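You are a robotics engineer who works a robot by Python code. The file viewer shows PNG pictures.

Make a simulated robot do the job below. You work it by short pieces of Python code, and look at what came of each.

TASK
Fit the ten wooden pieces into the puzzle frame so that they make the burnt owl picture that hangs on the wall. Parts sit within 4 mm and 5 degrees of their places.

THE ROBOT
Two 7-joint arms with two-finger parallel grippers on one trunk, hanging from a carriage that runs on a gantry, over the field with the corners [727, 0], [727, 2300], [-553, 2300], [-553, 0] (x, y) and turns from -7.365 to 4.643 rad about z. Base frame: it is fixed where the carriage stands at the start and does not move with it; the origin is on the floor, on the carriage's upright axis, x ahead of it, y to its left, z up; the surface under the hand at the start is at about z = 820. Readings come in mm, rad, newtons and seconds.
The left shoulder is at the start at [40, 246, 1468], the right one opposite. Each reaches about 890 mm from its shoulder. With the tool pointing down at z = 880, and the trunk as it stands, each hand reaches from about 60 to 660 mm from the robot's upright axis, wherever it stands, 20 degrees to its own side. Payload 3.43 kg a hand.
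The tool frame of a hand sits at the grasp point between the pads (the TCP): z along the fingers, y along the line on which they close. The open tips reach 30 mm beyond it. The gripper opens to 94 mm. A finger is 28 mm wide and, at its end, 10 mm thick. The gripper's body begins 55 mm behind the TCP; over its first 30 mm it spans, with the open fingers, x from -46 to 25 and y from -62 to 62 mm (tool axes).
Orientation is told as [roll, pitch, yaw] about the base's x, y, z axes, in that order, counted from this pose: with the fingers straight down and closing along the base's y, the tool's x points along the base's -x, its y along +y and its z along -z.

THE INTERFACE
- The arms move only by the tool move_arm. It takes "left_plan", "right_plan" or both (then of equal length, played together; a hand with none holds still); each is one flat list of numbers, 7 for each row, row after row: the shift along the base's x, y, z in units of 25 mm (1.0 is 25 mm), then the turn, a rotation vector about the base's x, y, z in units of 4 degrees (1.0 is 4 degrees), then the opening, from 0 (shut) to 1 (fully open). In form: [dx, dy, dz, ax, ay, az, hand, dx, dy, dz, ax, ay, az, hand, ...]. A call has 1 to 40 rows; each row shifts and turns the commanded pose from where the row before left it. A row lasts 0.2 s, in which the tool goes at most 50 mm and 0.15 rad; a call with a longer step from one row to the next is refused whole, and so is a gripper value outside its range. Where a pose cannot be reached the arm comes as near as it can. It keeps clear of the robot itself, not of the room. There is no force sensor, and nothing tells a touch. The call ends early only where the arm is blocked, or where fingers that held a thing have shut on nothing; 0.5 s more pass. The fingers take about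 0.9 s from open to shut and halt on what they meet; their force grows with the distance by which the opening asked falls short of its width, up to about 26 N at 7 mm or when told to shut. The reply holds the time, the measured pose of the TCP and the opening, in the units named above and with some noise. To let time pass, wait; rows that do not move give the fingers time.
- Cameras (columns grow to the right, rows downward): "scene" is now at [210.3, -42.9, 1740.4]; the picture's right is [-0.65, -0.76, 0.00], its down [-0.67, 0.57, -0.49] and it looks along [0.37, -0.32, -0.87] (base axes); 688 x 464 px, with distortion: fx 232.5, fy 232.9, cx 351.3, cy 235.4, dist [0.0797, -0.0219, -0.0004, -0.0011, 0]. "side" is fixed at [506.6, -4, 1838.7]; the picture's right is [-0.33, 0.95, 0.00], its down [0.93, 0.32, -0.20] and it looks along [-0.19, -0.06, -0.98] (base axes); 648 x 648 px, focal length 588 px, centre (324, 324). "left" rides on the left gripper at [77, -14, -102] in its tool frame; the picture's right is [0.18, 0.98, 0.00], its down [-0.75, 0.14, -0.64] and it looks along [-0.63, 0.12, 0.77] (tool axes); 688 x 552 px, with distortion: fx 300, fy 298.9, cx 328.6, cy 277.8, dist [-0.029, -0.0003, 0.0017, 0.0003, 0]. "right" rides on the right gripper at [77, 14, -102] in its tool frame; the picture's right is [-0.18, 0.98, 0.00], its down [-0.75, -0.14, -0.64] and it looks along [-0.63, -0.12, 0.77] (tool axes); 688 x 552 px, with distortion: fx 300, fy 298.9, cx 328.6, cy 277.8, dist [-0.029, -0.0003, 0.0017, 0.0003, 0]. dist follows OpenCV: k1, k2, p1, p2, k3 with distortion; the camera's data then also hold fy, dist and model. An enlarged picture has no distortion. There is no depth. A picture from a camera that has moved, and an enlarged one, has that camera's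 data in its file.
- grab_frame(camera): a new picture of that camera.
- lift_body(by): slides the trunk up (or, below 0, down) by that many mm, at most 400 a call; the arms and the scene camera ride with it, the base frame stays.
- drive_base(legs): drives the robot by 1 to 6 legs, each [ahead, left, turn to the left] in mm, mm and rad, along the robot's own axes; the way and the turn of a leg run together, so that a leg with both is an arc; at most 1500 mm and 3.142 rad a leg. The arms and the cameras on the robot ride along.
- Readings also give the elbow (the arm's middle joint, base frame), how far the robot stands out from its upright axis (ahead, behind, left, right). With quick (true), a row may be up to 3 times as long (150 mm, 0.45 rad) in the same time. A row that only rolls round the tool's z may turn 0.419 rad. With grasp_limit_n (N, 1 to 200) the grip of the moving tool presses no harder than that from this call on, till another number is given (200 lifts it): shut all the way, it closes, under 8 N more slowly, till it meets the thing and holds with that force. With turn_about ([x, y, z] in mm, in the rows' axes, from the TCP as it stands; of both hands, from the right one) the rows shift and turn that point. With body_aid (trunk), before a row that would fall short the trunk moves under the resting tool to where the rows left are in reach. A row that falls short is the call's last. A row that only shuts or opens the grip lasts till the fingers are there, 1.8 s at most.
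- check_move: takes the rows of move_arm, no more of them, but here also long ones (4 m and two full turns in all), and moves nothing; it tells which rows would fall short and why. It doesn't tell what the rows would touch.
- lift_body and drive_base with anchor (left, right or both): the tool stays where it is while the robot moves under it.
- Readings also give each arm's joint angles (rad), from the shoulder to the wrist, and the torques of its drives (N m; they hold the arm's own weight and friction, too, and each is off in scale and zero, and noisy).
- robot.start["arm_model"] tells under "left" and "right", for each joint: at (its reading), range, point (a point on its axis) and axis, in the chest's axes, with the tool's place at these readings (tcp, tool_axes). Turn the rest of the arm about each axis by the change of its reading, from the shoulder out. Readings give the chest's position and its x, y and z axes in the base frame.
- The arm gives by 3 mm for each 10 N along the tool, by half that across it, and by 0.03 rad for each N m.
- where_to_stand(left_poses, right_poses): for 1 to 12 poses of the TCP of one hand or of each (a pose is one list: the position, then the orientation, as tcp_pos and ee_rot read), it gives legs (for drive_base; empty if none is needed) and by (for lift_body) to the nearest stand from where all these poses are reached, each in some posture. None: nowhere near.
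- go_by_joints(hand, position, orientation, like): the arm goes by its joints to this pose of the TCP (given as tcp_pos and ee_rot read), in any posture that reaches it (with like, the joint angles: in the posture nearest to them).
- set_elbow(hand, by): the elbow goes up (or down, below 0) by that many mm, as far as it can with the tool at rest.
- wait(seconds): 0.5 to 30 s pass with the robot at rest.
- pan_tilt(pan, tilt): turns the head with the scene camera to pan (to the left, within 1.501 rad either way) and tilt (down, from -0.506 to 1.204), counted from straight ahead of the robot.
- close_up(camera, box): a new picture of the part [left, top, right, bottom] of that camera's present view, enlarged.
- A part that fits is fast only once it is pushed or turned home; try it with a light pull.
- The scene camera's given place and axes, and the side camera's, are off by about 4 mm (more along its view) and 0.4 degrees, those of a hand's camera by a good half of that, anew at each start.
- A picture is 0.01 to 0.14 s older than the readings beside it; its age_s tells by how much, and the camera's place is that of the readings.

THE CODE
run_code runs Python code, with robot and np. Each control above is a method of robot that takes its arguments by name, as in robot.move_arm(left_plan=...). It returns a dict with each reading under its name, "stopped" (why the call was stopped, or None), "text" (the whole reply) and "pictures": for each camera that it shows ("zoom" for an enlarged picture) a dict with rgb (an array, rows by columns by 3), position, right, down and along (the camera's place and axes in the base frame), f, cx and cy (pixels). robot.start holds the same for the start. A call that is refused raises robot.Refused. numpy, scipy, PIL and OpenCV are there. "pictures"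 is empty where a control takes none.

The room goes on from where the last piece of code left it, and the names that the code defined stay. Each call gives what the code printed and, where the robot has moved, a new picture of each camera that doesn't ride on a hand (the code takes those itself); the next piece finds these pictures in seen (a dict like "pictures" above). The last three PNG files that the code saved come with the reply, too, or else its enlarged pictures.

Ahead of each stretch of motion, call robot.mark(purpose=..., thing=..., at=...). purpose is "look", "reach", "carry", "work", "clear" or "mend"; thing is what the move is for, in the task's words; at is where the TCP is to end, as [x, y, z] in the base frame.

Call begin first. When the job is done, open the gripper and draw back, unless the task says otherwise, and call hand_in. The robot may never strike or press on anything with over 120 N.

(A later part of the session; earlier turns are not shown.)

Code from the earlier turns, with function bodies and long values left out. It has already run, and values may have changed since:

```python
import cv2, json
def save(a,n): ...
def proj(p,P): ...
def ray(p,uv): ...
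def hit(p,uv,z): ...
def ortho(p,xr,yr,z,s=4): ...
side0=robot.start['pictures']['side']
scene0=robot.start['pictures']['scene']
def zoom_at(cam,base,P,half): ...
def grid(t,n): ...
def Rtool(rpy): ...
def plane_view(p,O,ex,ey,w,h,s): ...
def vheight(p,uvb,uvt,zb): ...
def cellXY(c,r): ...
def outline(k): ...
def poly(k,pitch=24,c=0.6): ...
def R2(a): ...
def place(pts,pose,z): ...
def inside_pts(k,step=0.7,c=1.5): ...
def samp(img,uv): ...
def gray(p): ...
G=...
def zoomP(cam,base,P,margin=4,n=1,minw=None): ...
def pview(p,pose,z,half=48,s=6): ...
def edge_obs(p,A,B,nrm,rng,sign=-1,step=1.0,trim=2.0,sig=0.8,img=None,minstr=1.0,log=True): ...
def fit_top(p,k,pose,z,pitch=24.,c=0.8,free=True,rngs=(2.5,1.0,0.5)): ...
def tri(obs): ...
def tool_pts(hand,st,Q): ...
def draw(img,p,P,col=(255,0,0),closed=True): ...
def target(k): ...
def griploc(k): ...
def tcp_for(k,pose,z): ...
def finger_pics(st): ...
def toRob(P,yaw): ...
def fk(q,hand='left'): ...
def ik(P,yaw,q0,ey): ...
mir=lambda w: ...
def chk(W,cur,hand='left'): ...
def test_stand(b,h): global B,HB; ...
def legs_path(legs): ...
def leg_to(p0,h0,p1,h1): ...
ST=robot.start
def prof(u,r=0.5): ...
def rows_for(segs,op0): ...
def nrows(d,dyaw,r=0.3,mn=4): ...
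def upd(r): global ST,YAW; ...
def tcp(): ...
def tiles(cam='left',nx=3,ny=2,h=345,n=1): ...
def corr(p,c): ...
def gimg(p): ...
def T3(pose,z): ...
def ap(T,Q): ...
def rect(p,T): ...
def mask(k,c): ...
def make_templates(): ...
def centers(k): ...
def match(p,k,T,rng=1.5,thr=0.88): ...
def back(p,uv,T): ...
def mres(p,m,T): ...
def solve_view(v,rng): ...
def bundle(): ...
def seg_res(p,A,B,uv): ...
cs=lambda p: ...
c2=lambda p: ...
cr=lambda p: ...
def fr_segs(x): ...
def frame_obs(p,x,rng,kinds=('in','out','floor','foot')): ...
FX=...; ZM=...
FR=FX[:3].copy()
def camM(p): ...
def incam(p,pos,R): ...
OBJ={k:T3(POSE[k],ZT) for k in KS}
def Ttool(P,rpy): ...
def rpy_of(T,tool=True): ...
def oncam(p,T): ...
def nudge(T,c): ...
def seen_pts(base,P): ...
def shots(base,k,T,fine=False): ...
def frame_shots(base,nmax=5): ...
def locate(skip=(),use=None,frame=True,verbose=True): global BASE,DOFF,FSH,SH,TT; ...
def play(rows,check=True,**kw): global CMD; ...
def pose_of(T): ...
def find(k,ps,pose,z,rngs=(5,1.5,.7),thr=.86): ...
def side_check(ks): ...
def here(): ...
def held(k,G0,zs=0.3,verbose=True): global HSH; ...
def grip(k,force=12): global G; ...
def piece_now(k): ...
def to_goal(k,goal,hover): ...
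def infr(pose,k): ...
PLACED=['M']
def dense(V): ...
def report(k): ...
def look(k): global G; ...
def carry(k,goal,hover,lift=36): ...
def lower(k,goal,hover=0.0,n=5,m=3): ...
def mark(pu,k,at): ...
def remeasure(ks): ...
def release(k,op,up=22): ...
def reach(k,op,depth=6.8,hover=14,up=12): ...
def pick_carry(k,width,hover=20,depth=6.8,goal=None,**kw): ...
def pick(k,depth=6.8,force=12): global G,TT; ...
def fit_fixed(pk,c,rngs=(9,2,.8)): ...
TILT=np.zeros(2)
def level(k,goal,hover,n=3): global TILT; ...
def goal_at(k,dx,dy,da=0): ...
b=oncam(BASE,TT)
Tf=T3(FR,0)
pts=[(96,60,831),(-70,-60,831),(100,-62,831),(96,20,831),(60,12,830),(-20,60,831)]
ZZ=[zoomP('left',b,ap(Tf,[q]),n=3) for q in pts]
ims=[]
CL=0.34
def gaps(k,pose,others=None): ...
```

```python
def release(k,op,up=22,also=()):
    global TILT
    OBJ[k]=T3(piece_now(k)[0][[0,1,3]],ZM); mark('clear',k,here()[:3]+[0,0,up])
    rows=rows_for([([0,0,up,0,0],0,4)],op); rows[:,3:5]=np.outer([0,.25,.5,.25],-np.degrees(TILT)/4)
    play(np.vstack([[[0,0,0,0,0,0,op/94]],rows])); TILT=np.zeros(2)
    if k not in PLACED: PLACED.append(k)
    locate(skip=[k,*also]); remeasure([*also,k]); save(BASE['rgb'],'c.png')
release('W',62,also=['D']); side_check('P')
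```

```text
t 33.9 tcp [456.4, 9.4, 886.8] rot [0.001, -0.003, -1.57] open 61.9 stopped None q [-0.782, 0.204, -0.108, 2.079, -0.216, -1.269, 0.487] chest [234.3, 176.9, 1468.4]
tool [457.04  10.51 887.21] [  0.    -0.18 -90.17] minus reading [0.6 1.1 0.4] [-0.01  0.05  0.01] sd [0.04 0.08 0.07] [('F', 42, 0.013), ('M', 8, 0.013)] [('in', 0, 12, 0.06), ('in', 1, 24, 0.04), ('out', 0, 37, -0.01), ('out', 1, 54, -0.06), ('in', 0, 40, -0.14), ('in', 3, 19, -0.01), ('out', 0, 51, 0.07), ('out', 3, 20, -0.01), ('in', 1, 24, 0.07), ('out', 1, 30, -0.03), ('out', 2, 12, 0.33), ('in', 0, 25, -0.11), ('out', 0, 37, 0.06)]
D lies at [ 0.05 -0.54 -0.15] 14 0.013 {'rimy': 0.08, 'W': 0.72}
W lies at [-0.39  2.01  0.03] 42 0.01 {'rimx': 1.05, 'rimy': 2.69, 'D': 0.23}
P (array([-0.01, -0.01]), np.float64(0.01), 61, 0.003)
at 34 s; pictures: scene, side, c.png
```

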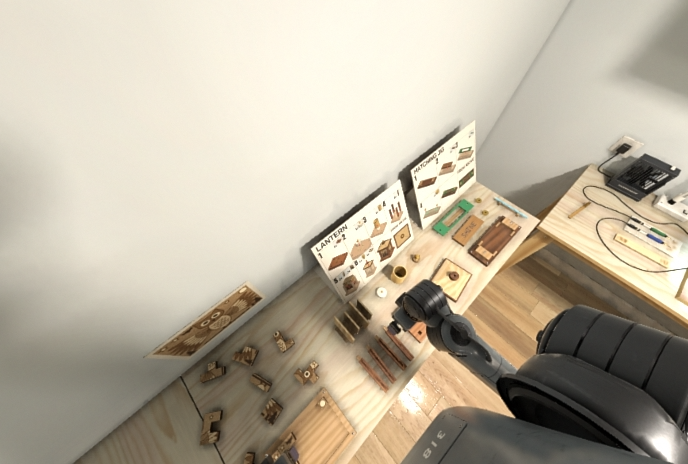

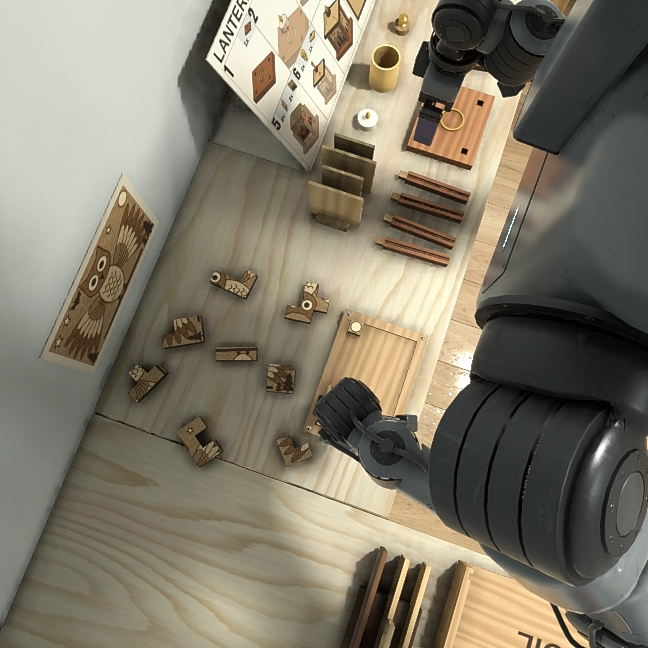

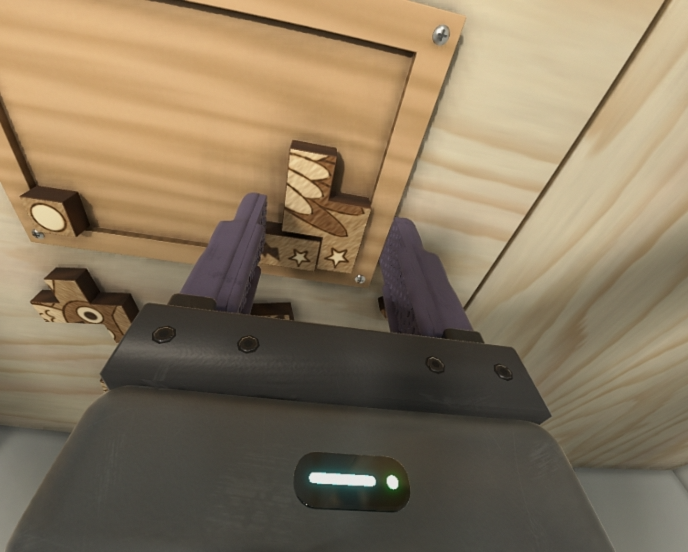

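```python
CL=0.3
reach('P',62); side_check('DW')
```

```text
t 37.0 tcp [404.4, -294.2, 870.7] rot [0.003, 0.005, -1.062] open 61.9 stopped None q [0.119, -0.014, -0.12, 1.328, -0.003, -1.452, 0.688] chest [234.3, 176.9, 1468.4]
tool [ 402.49 -295.49  871.  ] [  0.1    0.19 -61.2 ] minus reading [-1.9 -1.3  0.3] [-0.11  0.02 -0.12] sd [0.02 0.03 0.04] [('L', 6, 0.023), ('P', 59, 0.011), ('I', 25, 0.007), ('U', 53, 0.006)] []
err [ 1.21 -0.14 13.8 ] -0.07
D hidden or not there
W hidden or not there
at 37 s; pictures: scene, side, a.png
```

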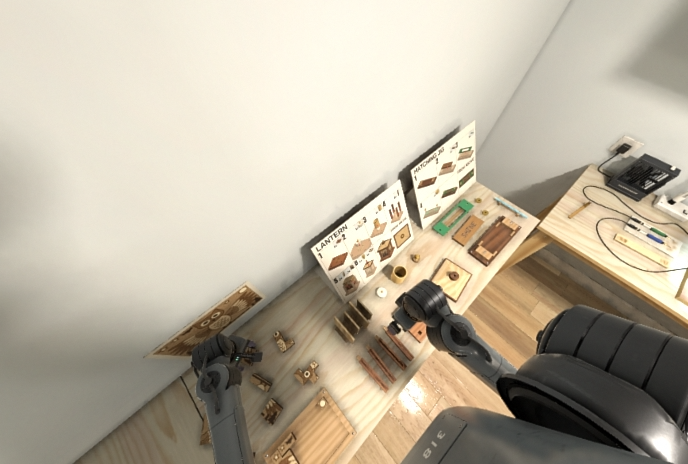

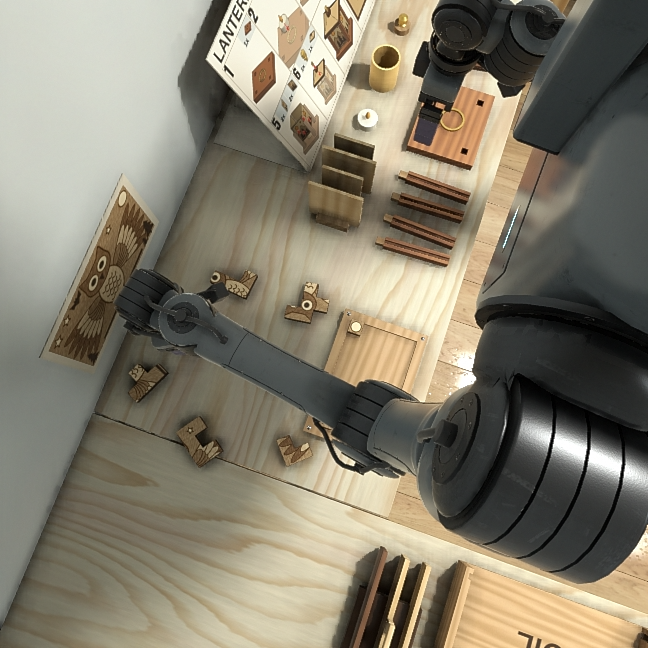

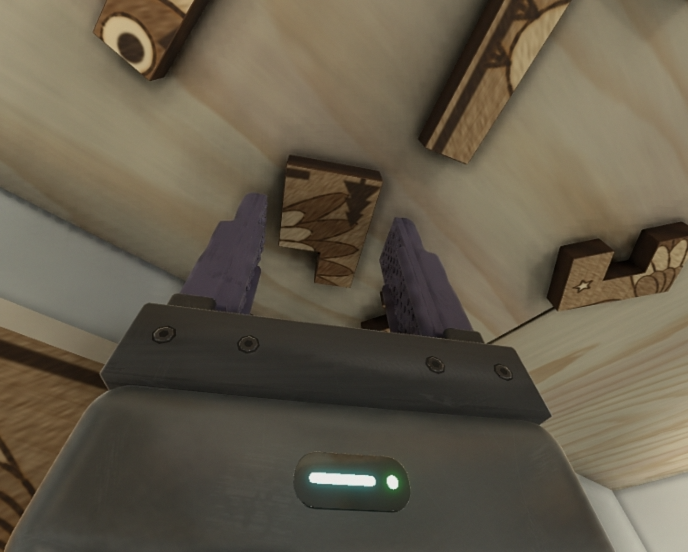

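```python
def pick_carry(k,width,hover=18,depth=6.8,goal=None,force=18,lift=40):
    pick(k,depth,force)
    if G is None or abs(ST['left_opening']-width)>2.5: print('grip is not as expected'); return
    mark('carry',k,tcp_for(k,target(k),ZM+G[2,3])[0]); print('plan',to_goal(k,target(k) if goal is None else goal,hover))
    carry(k,target(k) if goal is None else goal,hover,lift); look(k); save(BASE['rgb'],'b.png')
pick_carry('P',47.4,hover=9,goal=goal_at('P',3,5.5))
```

```text
t 38.9 tcp [400.0, -296.5, 857.7] rot [0.002, 0.004, -1.062] open 46.8 stopped None q [0.133, -0.017, -0.126, 1.274, 0.0, -1.412, 0.691] chest [234.3, 176.9, 1468.4]
held P [-3.13  2.36 24.29] rot [-8.000e-02  1.800e-01  9.008e+01] moved [0.55 0.   1.1 ] [ 0.08  0.12 -0.08] n 55 res 0.013
plan [ 58.48293618 362.22386524  18.09628372  -0.50892346]
t 42.7 tcp [457.7, 66.6, 874.2] rot [0.0, 0.0, -1.571] open 46.7 stopped None q [-0.901, 0.339, -0.213, 2.084, -0.084, -1.136, 0.531] chest [234.8, 176.8, 1467.2]
tool [460.53  66.88 874.79] [-2.200e-01  7.000e-02 -9.021e+01] minus reading [2.8 0.3 0.6] [0.08 0.22 0.03] sd [0.04 0.05 0.07] [('W', 26, 0.029), ('M', 8, 0.099)] [('in', 1, 5, 0.15), ('out', 1, 28, -0.07), ('in', 0, 8, -0.07), ('in', 3, 34, 0.0), ('out', 3, 35, -0.0), ('foot', 2, 51, 0.03), ('out', 1, 10, -0.03), ('foot', 2, 45, -0.01), ('foot', 2, 40, 0.03)]
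held P [-3.2   2.37 24.38] rot [-0.12  0.25 90.06] moved [-0.06  0.01  0.09] [ 0.07 -0.05  0.02] n 52 res 0.012
P off its place [3.55 5.36 0.06] above floor 8.19 8.62 tilt [-0.05  0.48] gaps {'rimx': -2.99, 'rimy': -4.78, 'W': 3.93} tool-cmd [ 1.98 -0.14 -0.71] 0.01
at 43 s; pictures: scene, side, a.png, b.png
```

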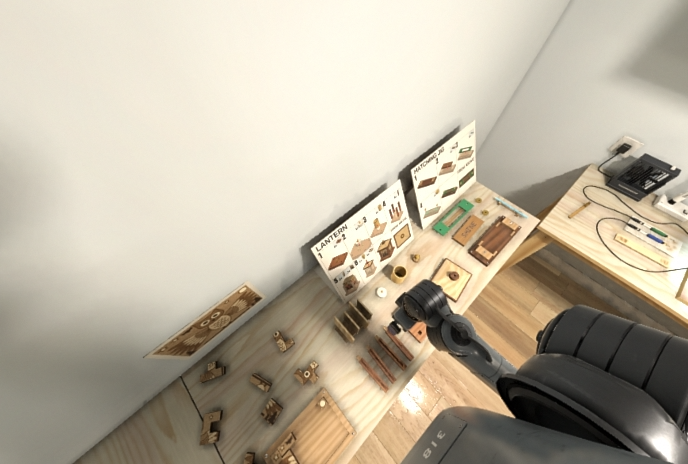

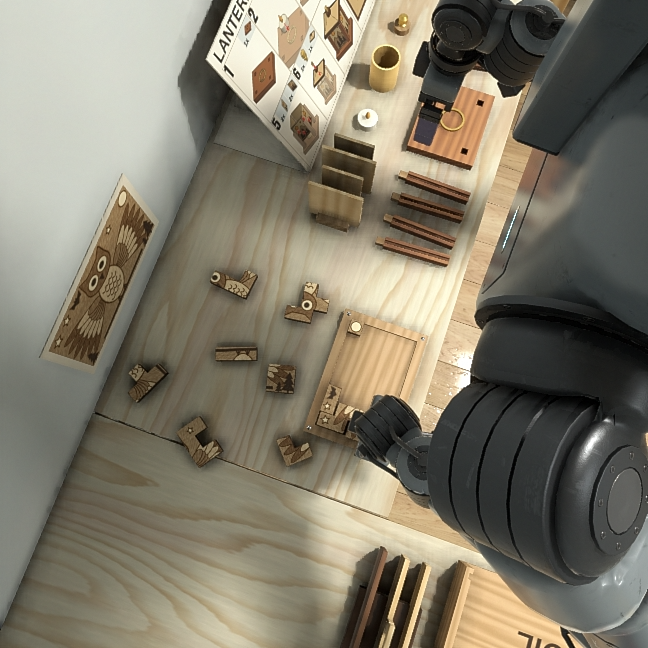

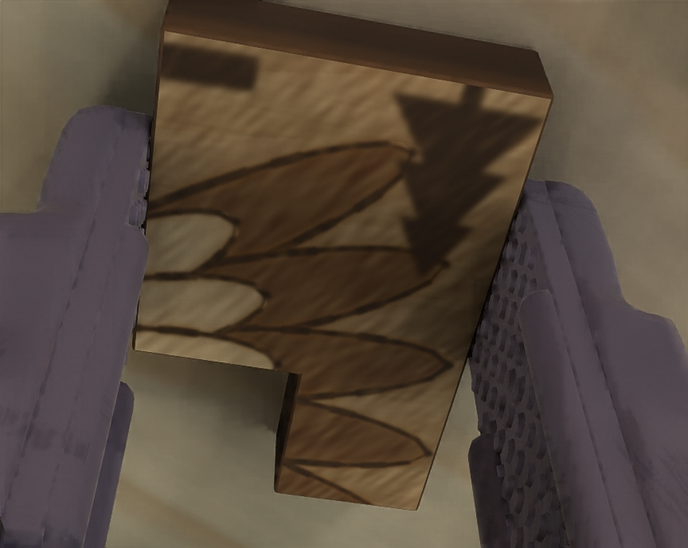

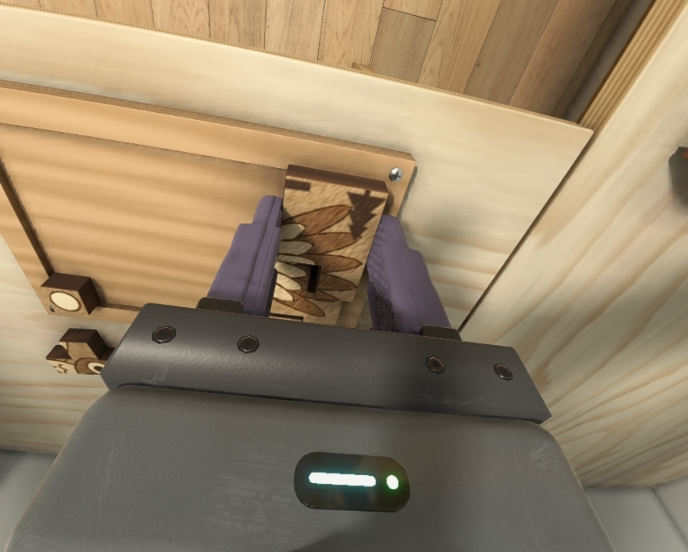

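```python
side_check('DW')
lower('P',goal_at('P',-.7,-.8),6.8,3,3); 
def look(k,moved=()):
    global G
    for o in moved:
        z=OBJ[o][2,3]; p0=pose_of(OBJ[o]); p=zoomP('side',cs(side0),place(poly(o),p0,z),n=2); gimg(p)
        x,n,e=find(o,[cs(p)],p0,z)
        if x is not None and n>=10: OBJ[o]=T3(x,z); print(o,'(side) lies at',infr(x,o),n,e); moved=[m for m in moved if m!=o]
    locate(skip=[k,*moved]); G1=held(k,G)
    if G1 is None: raise RuntimeError('piece lost')
    G=G1; remeasure(moved); report(k); save(BASE['rgb'],'b.png')
look('P','DW')
```

```text
D (array([-0.22, -0.09]), np.float64(0.08), 21, 0.004)
W (array([-0.19, -0.09]), np.float64(0.04), 32, 0.011)
shift [-4.26 -6.14 -1.59] -0.06
t 43.8 tcp [455.0, 61.5, 873.2] rot [0.0, 0.0, -1.571] open 46.7 stopped None q [-0.876, 0.332, -0.225, 2.075, -0.079, -1.154, 0.529] chest [234.8, 176.9, 1467.2]
D (side) lies at [-0.17 -0.64 -0.06] 21 0.006
W (side) lies at [-0.92 -0.59  0.17] 30 0.007
tool [456.15  60.21 873.79] [ -0.14   0.15 -90.18] minus reading [ 1.2 -1.3  0.6] [0.15 0.13 0.06] sd [0.06 0.04 0.07] [('W', 25, 0.061), ('M', 8, 0.042)] [('in', 1, 8, 0.13), ('out', 1, 29, -0.14), ('in', 0, 15, -0.12), ('in', 3, 33, 0.01), ('out', 0, 6, 0.04), ('out', 3, 35, 0.01), ('foot', 2, 51, 0.04), ('out', 1, 14, -0.1), ('foot', 2, 36, -0.02), ('foot', 2, 38, 0.04)]
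held P [-3.2   2.38 24.38] rot [-0.13  0.25 90.06] moved [-0.    0.01 -0.  ] [-0. -0. -0.] n 52 res 0.011
P off its place [-0.74 -1.28  0.09] above floor 7.24 7.59 tilt [0.03 0.38] gaps {'rimx': 1.27, 'rimy': 1.85, 'W': -0.13} tool-cmd [ 1.87 -0.67 -0.11] 0.1
at 44 s; pictures: scene, side, b.png
```

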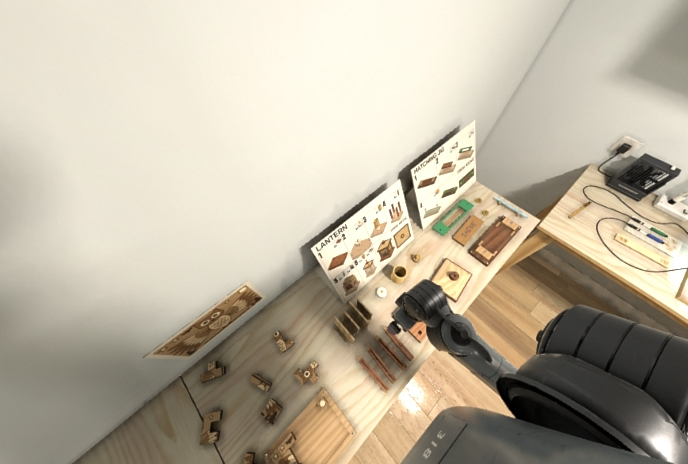

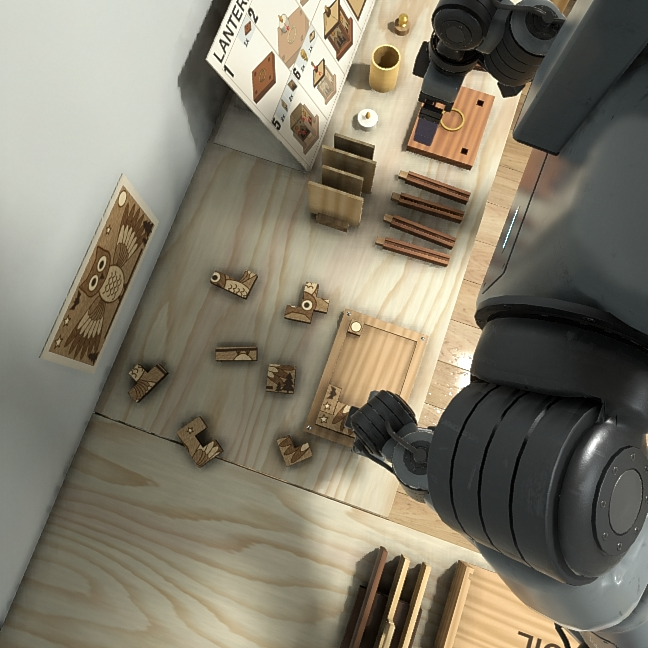

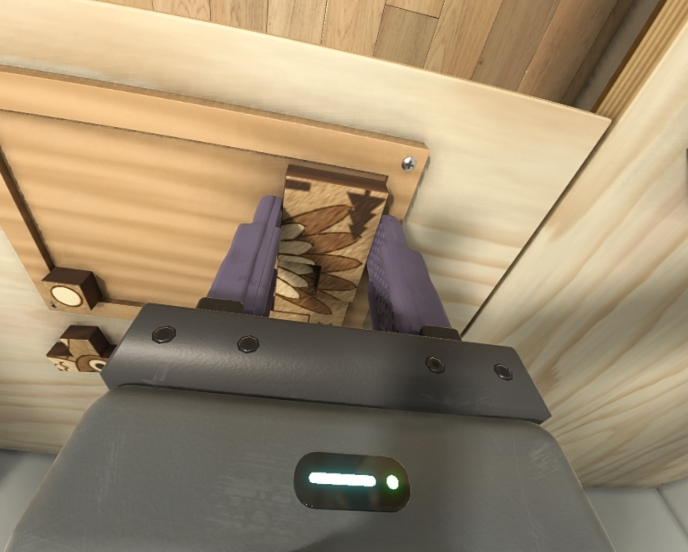

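```python
def setdown(k,goal,hover=0.35,n=3,start=1.5,m=2.5):
    d=to_goal(k,goal,hover); print('shift',d[:3].round(2),np.degrees(d[3]).round(2))
    play(rows_for([([0,0,d[2],0,0],0,n),([d[0],d[1],0,d[3],0],start,m)],0))
setdown('P',goal_at('P',.1,-.2)); look('P','DW')
```

```text
shift [ 0.84  1.08 -7.05] -0.09
t 44.7 tcp [455.9, 61.3, 865.7] rot [0.0, 0.0, -1.571] open 46.7 stopped None q [-0.869, 0.333, -0.23, 2.051, -0.075, -1.134, 0.527] chest [234.8, 176.8, 1467.2]
D (side) lies at [-0.19 -0.64 -0.04] 21 0.004
W (side) lies at [-0.91 -0.54  0.14] 32 0.005
tool [456.66  61.31 866.67] [ -0.13   0.14 -90.21] minus reading [0.8 0.  1. ] [0.14 0.13 0.04] sd [0.05 0.04 0.07] [('W', 32, 0.061), ('M', 8, 0.029)] [('out', 1, 24, -0.16), ('foot', 2, 50, 0.04), ('in', 0, 15, -0.13), ('in', 3, 28, 0.0), ('out', 0, 23, 0.01), ('out', 3, 29, -0.0), ('out', 1, 12, -0.1), ('foot', 2, 35, -0.03), ('foot', 2, 37, 0.04)]
held P [-3.21  2.38 24.38] rot [-0.13  0.25 90.06] moved [-0.01 -0.    0.01] [ 0. -0.  0.] n 52 res 0.012
P off its place [-0.24 -0.2   0.06] above floor 0.13 0.45 tilt [0.01 0.38] gaps {'rimx': 0.79, 'rimy': 0.77, 'W': 0.91} tool-cmd [ 1.52 -0.65 -0.18] 0.16
at 45 s; pictures: scene, side, b.png
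```

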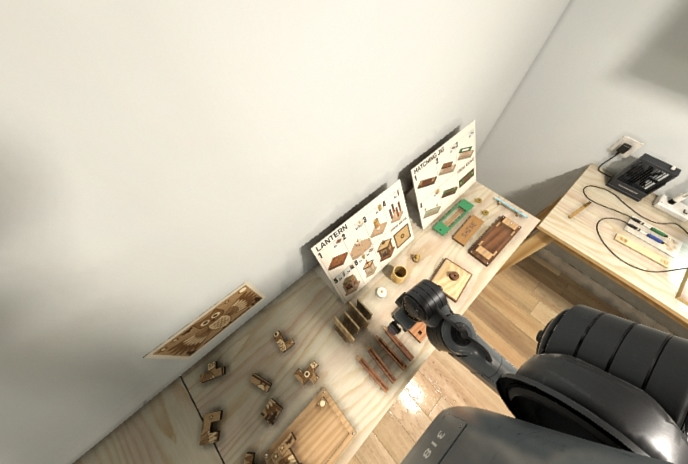

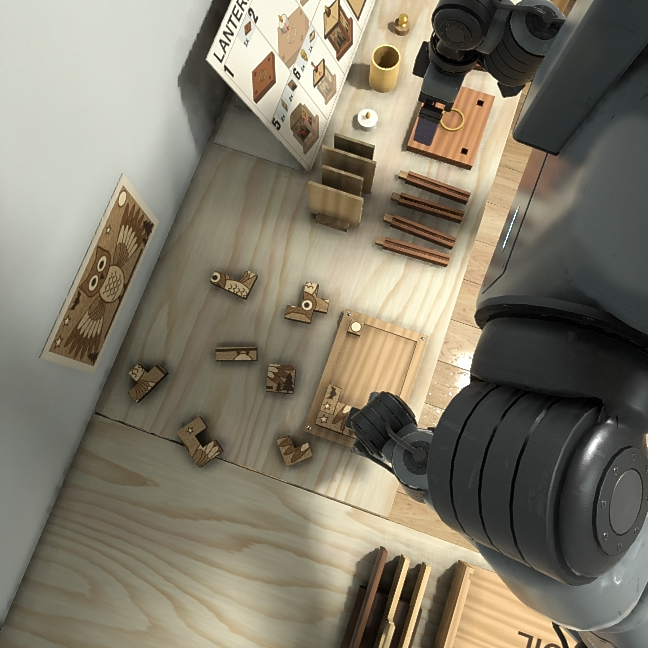

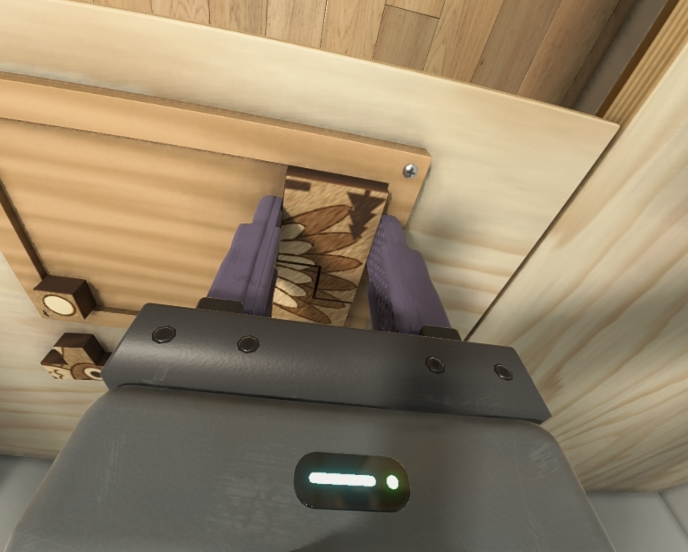

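```python
release('P',62); side_check('T')
reach('T',86,depth=7.2); side_check('DWP')
```

```text
t 46.6 tcp [455.6, 60.9, 886.7] rot [0.0, 0.0, -1.571] open 61.4 stopped None q [-0.904, 0.333, -0.209, 2.124, -0.089, -1.176, 0.531] chest [234.8, 176.8, 1467.2]
tool [456.47  60.94 887.74] [-1.400e-01  3.000e-02 -9.023e+01] minus reading [0.9 0.  1. ] [0.03 0.14 0.02] sd [0.04 0.04 0.05] [('W', 45, 0.039), ('D', 16, 0.035), ('M', 8, 0.029)] [('in', 1, 8, 0.11), ('out', 1, 50, -0.17), ('in', 0, 23, -0.11), ('in', 3, 41, 0.02), ('out', 0, 28, 0.04), ('out', 3, 47, -0.01), ('in', 3, 25, 0.02), ('out', 3, 12, -0.02), ('foot', 2, 55, 0.06), ('out', 1, 20, -0.13), ('foot', 2, 53, 0.02), ('in', 0, 10, -0.14), ('in', 1, 5, 0.21), ('out', 1, 6, -0.21)]
P lies at [-0.22 -0.37  0.11] 60 0.012 {'rimx': 0.75, 'rimy': 0.93, 'W': 0.75}
T (array([ 0.01, -0.  ]), np.float64(0.0), 45, 0.005)
t 49.9 tcp [505.0, -331.3, 870.2] rot [0.0, 0.003, -2.001] open 86.7 stopped None q [0.236, 0.112, 0.098, 1.169, -0.501, -1.396, -0.002] chest [234.8, 176.8, 1467.2]
tool [ 504.58 -332.    870.41] [-1.0000e-02  1.8000e-01 -1.1487e+02] minus reading [-0.4 -0.7  0.2] [0.01 0.   0.  ] sd [0.06 0.08 0.1 ] [('I', 5, 0.008), ('T', 45, 0.008)] []
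err [-0.26 -1.23 13.61] 0.04
D (array([-0.  , -0.01]), np.float64(-0.04), 16, 0.007)
W (array([-0.58,  1.34]), np.float64(3.84), 3, 0.011)
P (array([-0.51, -0.96]), np.float64(-2.59), 3, 0.033)
at 50 s; pictures: scene, side, c.png, a.png
```

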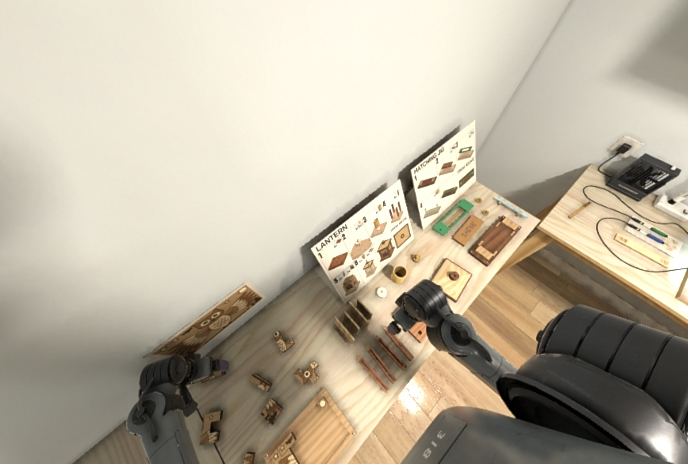

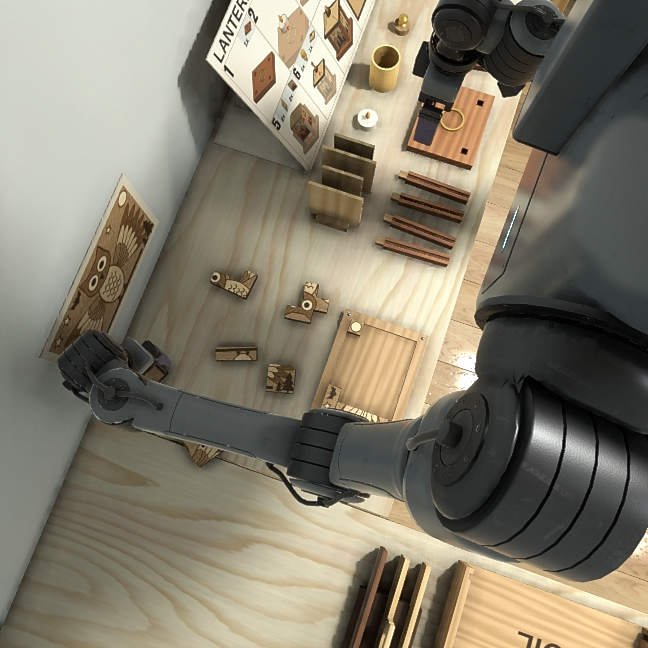

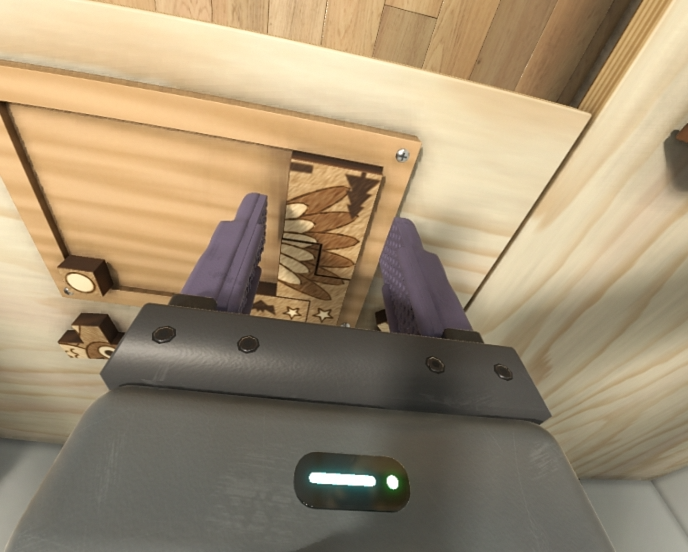

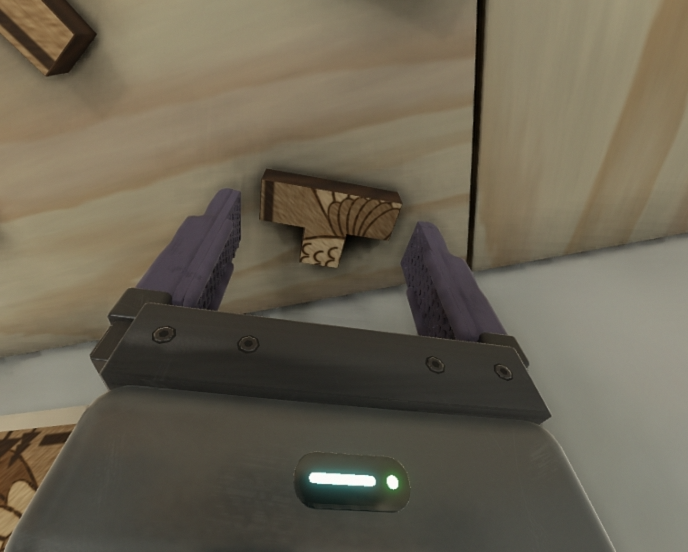

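```python
pick_carry('T',71.4,hover=4,depth=7.0,goal=goal_at('T',-5,-3.5))
```

```text
t 51.9 tcp [504.5, -329.5, 856.6] rot [0.002, 0.004, -2.001] open 70.9 stopped None q [0.243, 0.124, 0.073, 1.122, -0.48, -1.353, -0.003] chest [234.8, 176.8, 1467.2]
held T [ 0.12 -0.12 23.54] rot [ -0.     0.18 179.94] moved [ 0.19 -0.12  0.55] [ 0.01 -0.    0.06] n 43 res 0.007
plan [-95.3517643  380.87809239  12.54441439  -1.13847858]
t 55.8 tcp [408.7, 51.6, 867.9] rot [-0.003, -0.001, -3.139] open 70.6 stopped None q [-0.459, 0.716, -0.744, 2.026, -0.372, -1.185, -0.188] chest [234.4, 175.5, 1469.0]
tool [410.6   51.7  869.07] [-2.2000e-01 -2.0000e-02 -1.8005e+02] minus reading [1.9 0.1 1.2] [ 0.05 -0.04  0.03] sd [0.03 0.01 0.04] [('W', 45, 0.035), ('D', 21, 0.032), ('P', 49, 0.021), ('I', 8, 0.016), ('O', 49, 0.01)] [('in', 0, 6, -0.06), ('out', 0, 22, 0.07), ('out', 1, 36, -0.21), ('in', 0, 19, -0.15), ('out', 0, 41, 0.09), ('in', 2, 52, 0.03), ('out', 2, 20, 0.0), ('in', 2, 20, 0.39), ('out', 1, 22, -0.13), ('out', 2, 28, -0.04)]
held T [ 0.18 -0.12 23.46] rot [-2.0000e-02  1.1000e-01  1.7994e+02] moved [ 0.06  0.   -0.09] [-0.02  0.08 -0.  ] n 31 res 0.008
T off its place [-3.95 -1.76  0.1 ] above floor 3.44 3.75 tilt [0.2  0.12] gaps {'rimy': 2.34, 'W': 3.54, 'P': 4.33} tool-cmd [ 0.85  0.37 -0.87] 0.13
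at 56 s; pictures: scene, side, a.png, b.png
```

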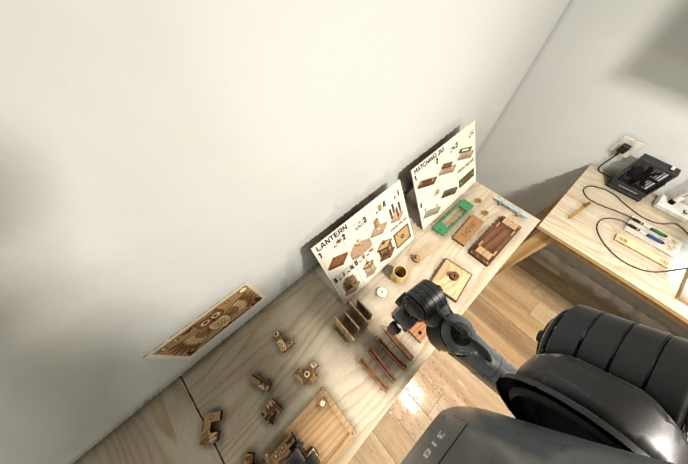

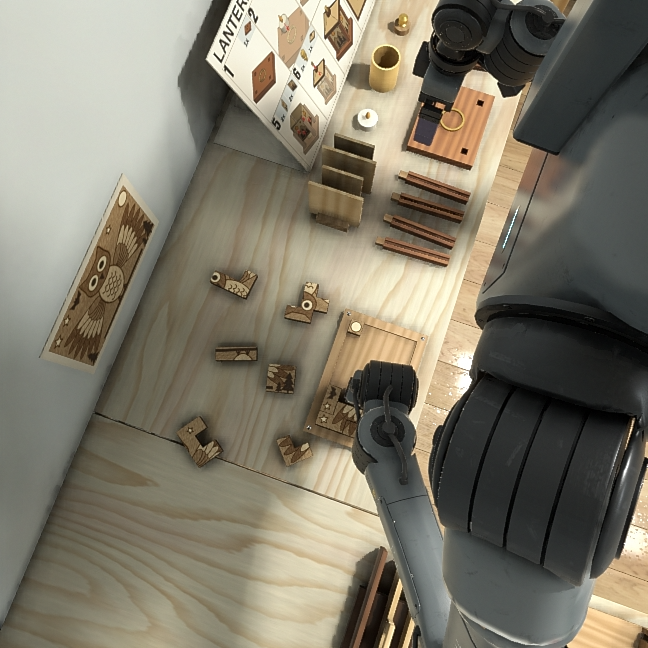

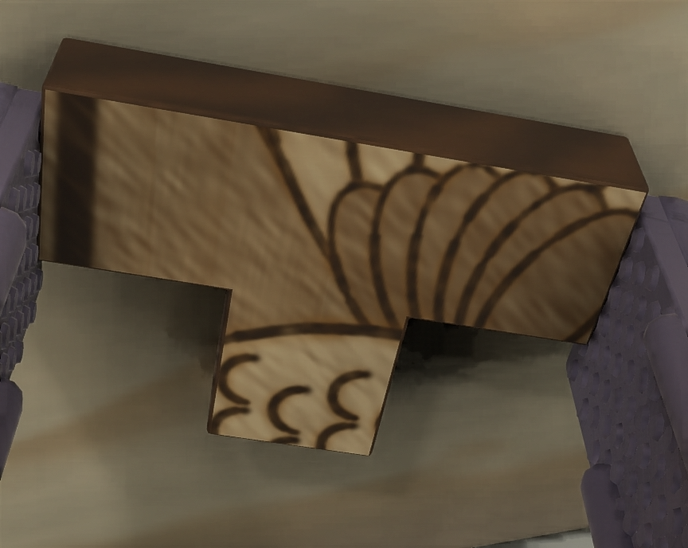

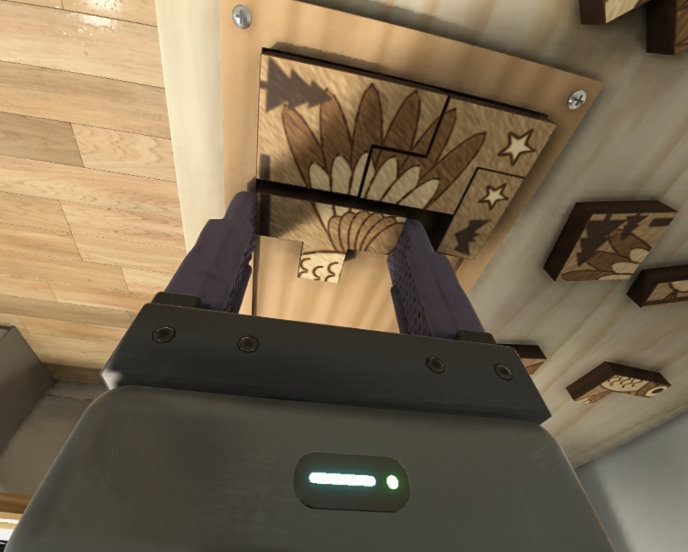

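```python
print(ST['left_elbow'])
setdown('T',goal_at('T',.8,.35),0.5,3,0,4); look('T','DWP')
print(tri([(side0,(384,549)),(scene0,(211,244))]))
```

```text
[687.7, 207.0, 1213.9]
shift [ 4.76  2.1  -3.11] -0.1
t 56.8 tcp [414.1, 52.2, 865.3] rot [-0.002, 0.0, -3.136] open 70.6 stopped None q [-0.457, 0.728, -0.749, 2.018, -0.36, -1.168, -0.19] chest [234.4, 175.5, 1469.0]
D (side) lies at [-0.19 -0.63 -0.08] 21 0.006
W (side) lies at [ 0.02 -0.32 -0.53] 38 0.005
tool [415.24  52.33 865.57] [-1.5000e-01  2.0000e-02 -1.7998e+02] minus reading [1.1 0.1 0.3] [ 0.03 -0.02 -0.07] sd [0.03 0.02 0.04] [('W', 45, 0.006), ('D', 21, 0.019), ('I', 8, 0.026), ('O', 49, 0.012)] [('in', 0, 5, -0.0), ('out', 0, 23, 0.03), ('in', 2, 19, 0.51), ('out', 2, 28, -0.02), ('in', 0, 18, -0.21), ('out', 0, 38, 0.1), ('in', 2, 46, 0.01), ('out', 2, 18, -0.02)]
held T [ 0.19 -0.12 23.44] rot [-0.0000e+00  1.1000e-01  1.7995e+02] moved [ 0.02 -0.   -0.02] [ 0.02 -0.   -0.  ] n 30 res 0.007
P lies at [ 0.2  -0.26  0.14] 52 0.017 {'rimx': 0.3, 'rimy': 0.81, 'W': 0.37}
T off its place [ 0.73 -1.16  0.17] above floor 0.02 0.23 tilt [0.15 0.09] gaps {'rimy': 1.71, 'W': -0.11, 'P': 0.08} tool-cmd [ 0.73 -1.1  -1.26] 0.3
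[ 575.8585786    54.44607543 1294.14469537]
at 57 s; pictures: scene, side, b.png
```

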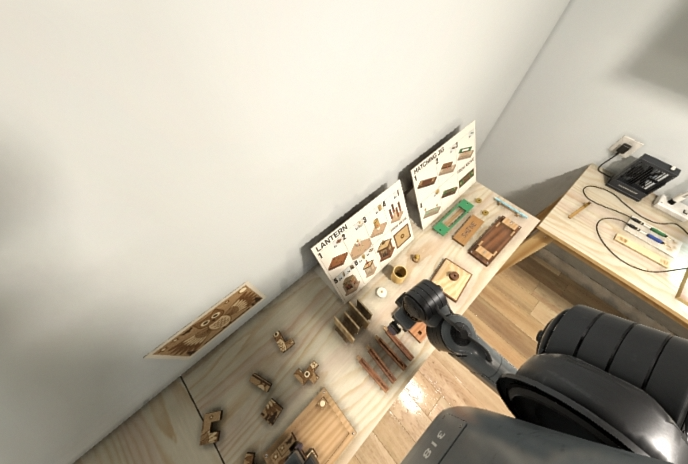

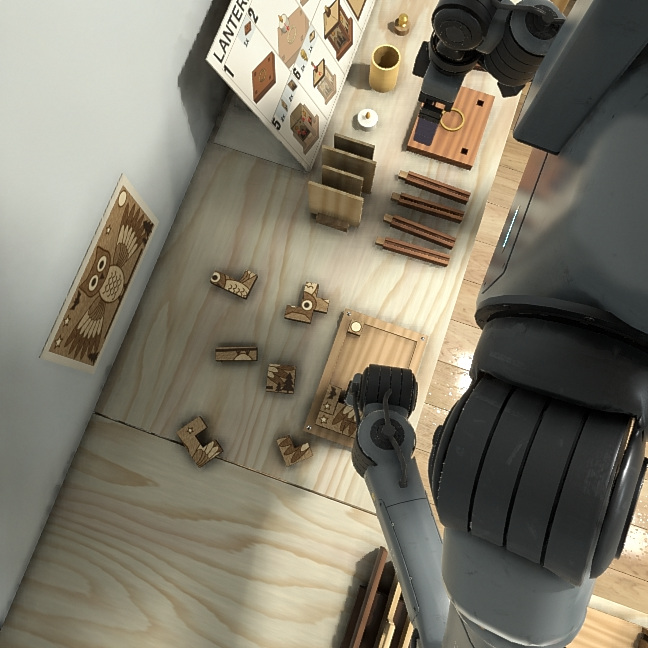

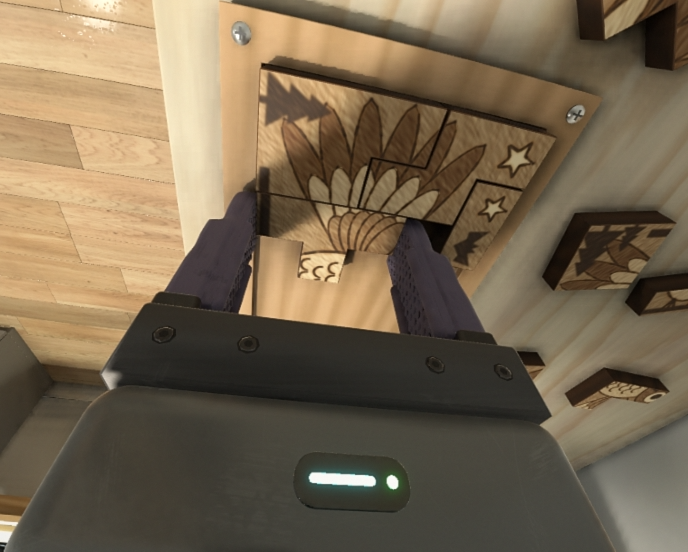

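```python
play(rows_for([([0.1,1.8,0.15,0,0],0,2)],0)); look('T','DWP')
```

```text
t 57.7 tcp [414.5, 54.7, 865.4] rot [-0.002, -0.002, -3.136] open 70.6 stopped None q [-0.459, 0.735, -0.756, 2.023, -0.351, -1.166, -0.192] chest [234.4, 175.4, 1469.0]
D (side) lies at [-0.19 -0.63 -0.08] 21 0.008
W (side) lies at [ 0.34 -0.23 -0.75] 39 0.005
tool [415.67  54.1  866.31] [-1.1000e-01 -4.0000e-02 -1.7999e+02] minus reading [ 1.2 -0.6  0.9] [-0.   -0.08 -0.08] sd [0.03 0.02 0.04] [('W', 45, 0.006), ('D', 21, 0.021), ('I', 8, 0.026), ('O', 49, 0.013)] [('in', 0, 7, -0.0), ('out', 0, 25, 0.07), ('in', 2, 19, 0.39), ('out', 2, 28, -0.04), ('in', 0, 19, -0.14), ('out', 0, 37, 0.1), ('in', 2, 40, -0.0), ('out', 2, 16, 0.0)]
held T [ 0.19 -0.11 23.44] rot [2.0000e-02 1.0000e-01 1.7994e+02] moved [-0.    0.01  0.01] [0.02 0.   0.01] n 31 res 0.008
P lies at [ 0.6  -0.21  0.13] 53 0.015 {'rimx': -0.09, 'rimy': 0.76, 'W': 0.25}
T off its place [1.12 0.58 0.16] above floor 0.75 0.97 tilt [0.13 0.14] gaps {'rimy': -0.02, 'W': -0.1, 'P': 0.09} tool-cmd [ 1.06 -1.13 -0.67] 0.29
at 58 s; pictures: scene, side, b.png
```

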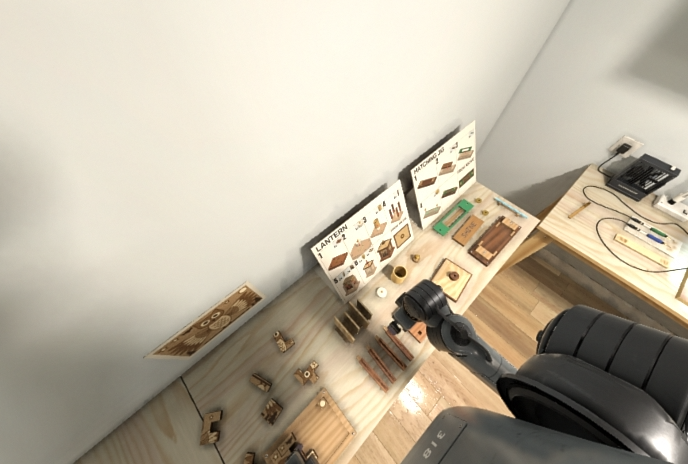

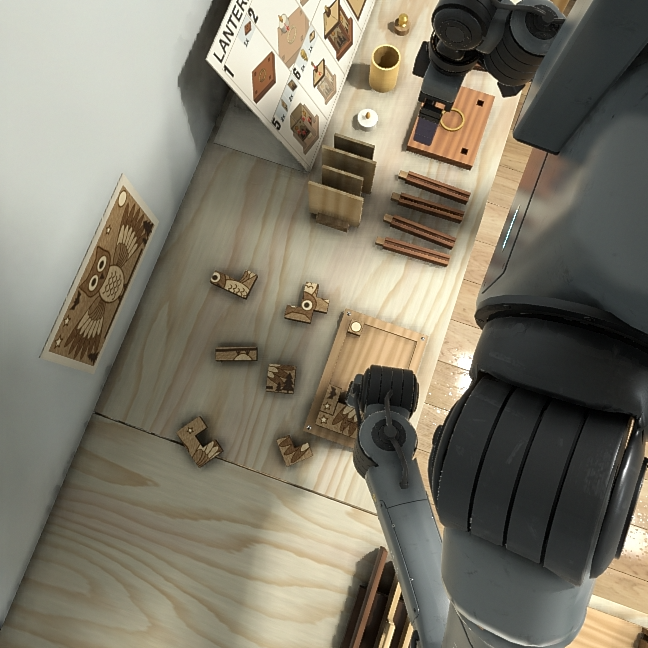

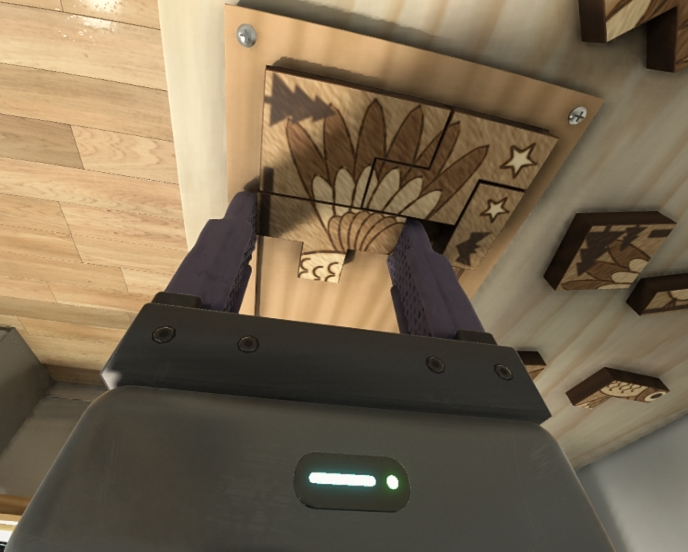

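```python
release('T',82,also='WP'); side_check('F')
reach('F',38,depth=7.3)
```

```text
t 59.2 tcp [414.8, 55.1, 887.0] rot [-0.002, -0.002, -3.136] open 81.8 stopped None q [-0.51, 0.731, -0.684, 2.096, -0.429, -1.211, -0.155] chest [234.4, 175.5, 1469.0]
tool [415.57  54.51 888.38] [-1.1000e-01 -1.3000e-01 -1.8001e+02] minus reading [ 0.8 -0.6  1.4] [-0.    0.02 -0.1 ] sd [0.04 0.02 0.04] [('D', 20, 0.018), ('F', 1, 0.034), ('I', 17, 0.018), ('O', 49, 0.014), ('V', 6, 0.038)] [('out', 0, 27, 0.06), ('in', 2, 25, 0.15), ('out', 2, 32, -0.03), ('in', 0, 18, -0.09), ('out', 0, 32, 0.13), ('in', 2, 50, -0.03), ('out', 2, 38, 0.03)]
W lies at [ 0.37 -0.24 -0.78] 45 0.007 {'rimx': 0.08, 'rimy': 0.04, 'D': 0.68, 'P': 0.25, 'T': -0.07}
P lies at [ 0.64 -0.25  0.12] 54 0.017 {'rimx': -0.13, 'rimy': 0.81, 'W': 0.21, 'T': 0.12}
T lies at [ 0.85  0.51 -0.03] 36 0.012 {'rimy': 0.09, 'W': 0.31, 'P': 0.3}
F (array([0.03, 0.  ]), np.float64(0.01), 57, 0.006)
t 63.4 tcp [311.0, -137.7, 870.5] rot [0.001, 0.0, -1.443] open 39.8 stopped None q [-0.199, 0.106, -0.513, 1.684, 0.063, -1.459, 0.644] chest [234.4, 175.5, 1469.0]
tool [ 310.66 -137.84  870.71] [-4.000e-02 -2.000e-02 -8.297e+01] minus reading [-0.3 -0.1  0.2] [-0.03  0.09 -0.06] sd [0.03 0.04 0.07] [('F', 57, 0.007), ('I', 6, 0.043), ('O', 49, 0.008)] []
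err [-0.31  0.06 14.01] 0.05
at 63 s; pictures: scene, side, c.png, a.png
```

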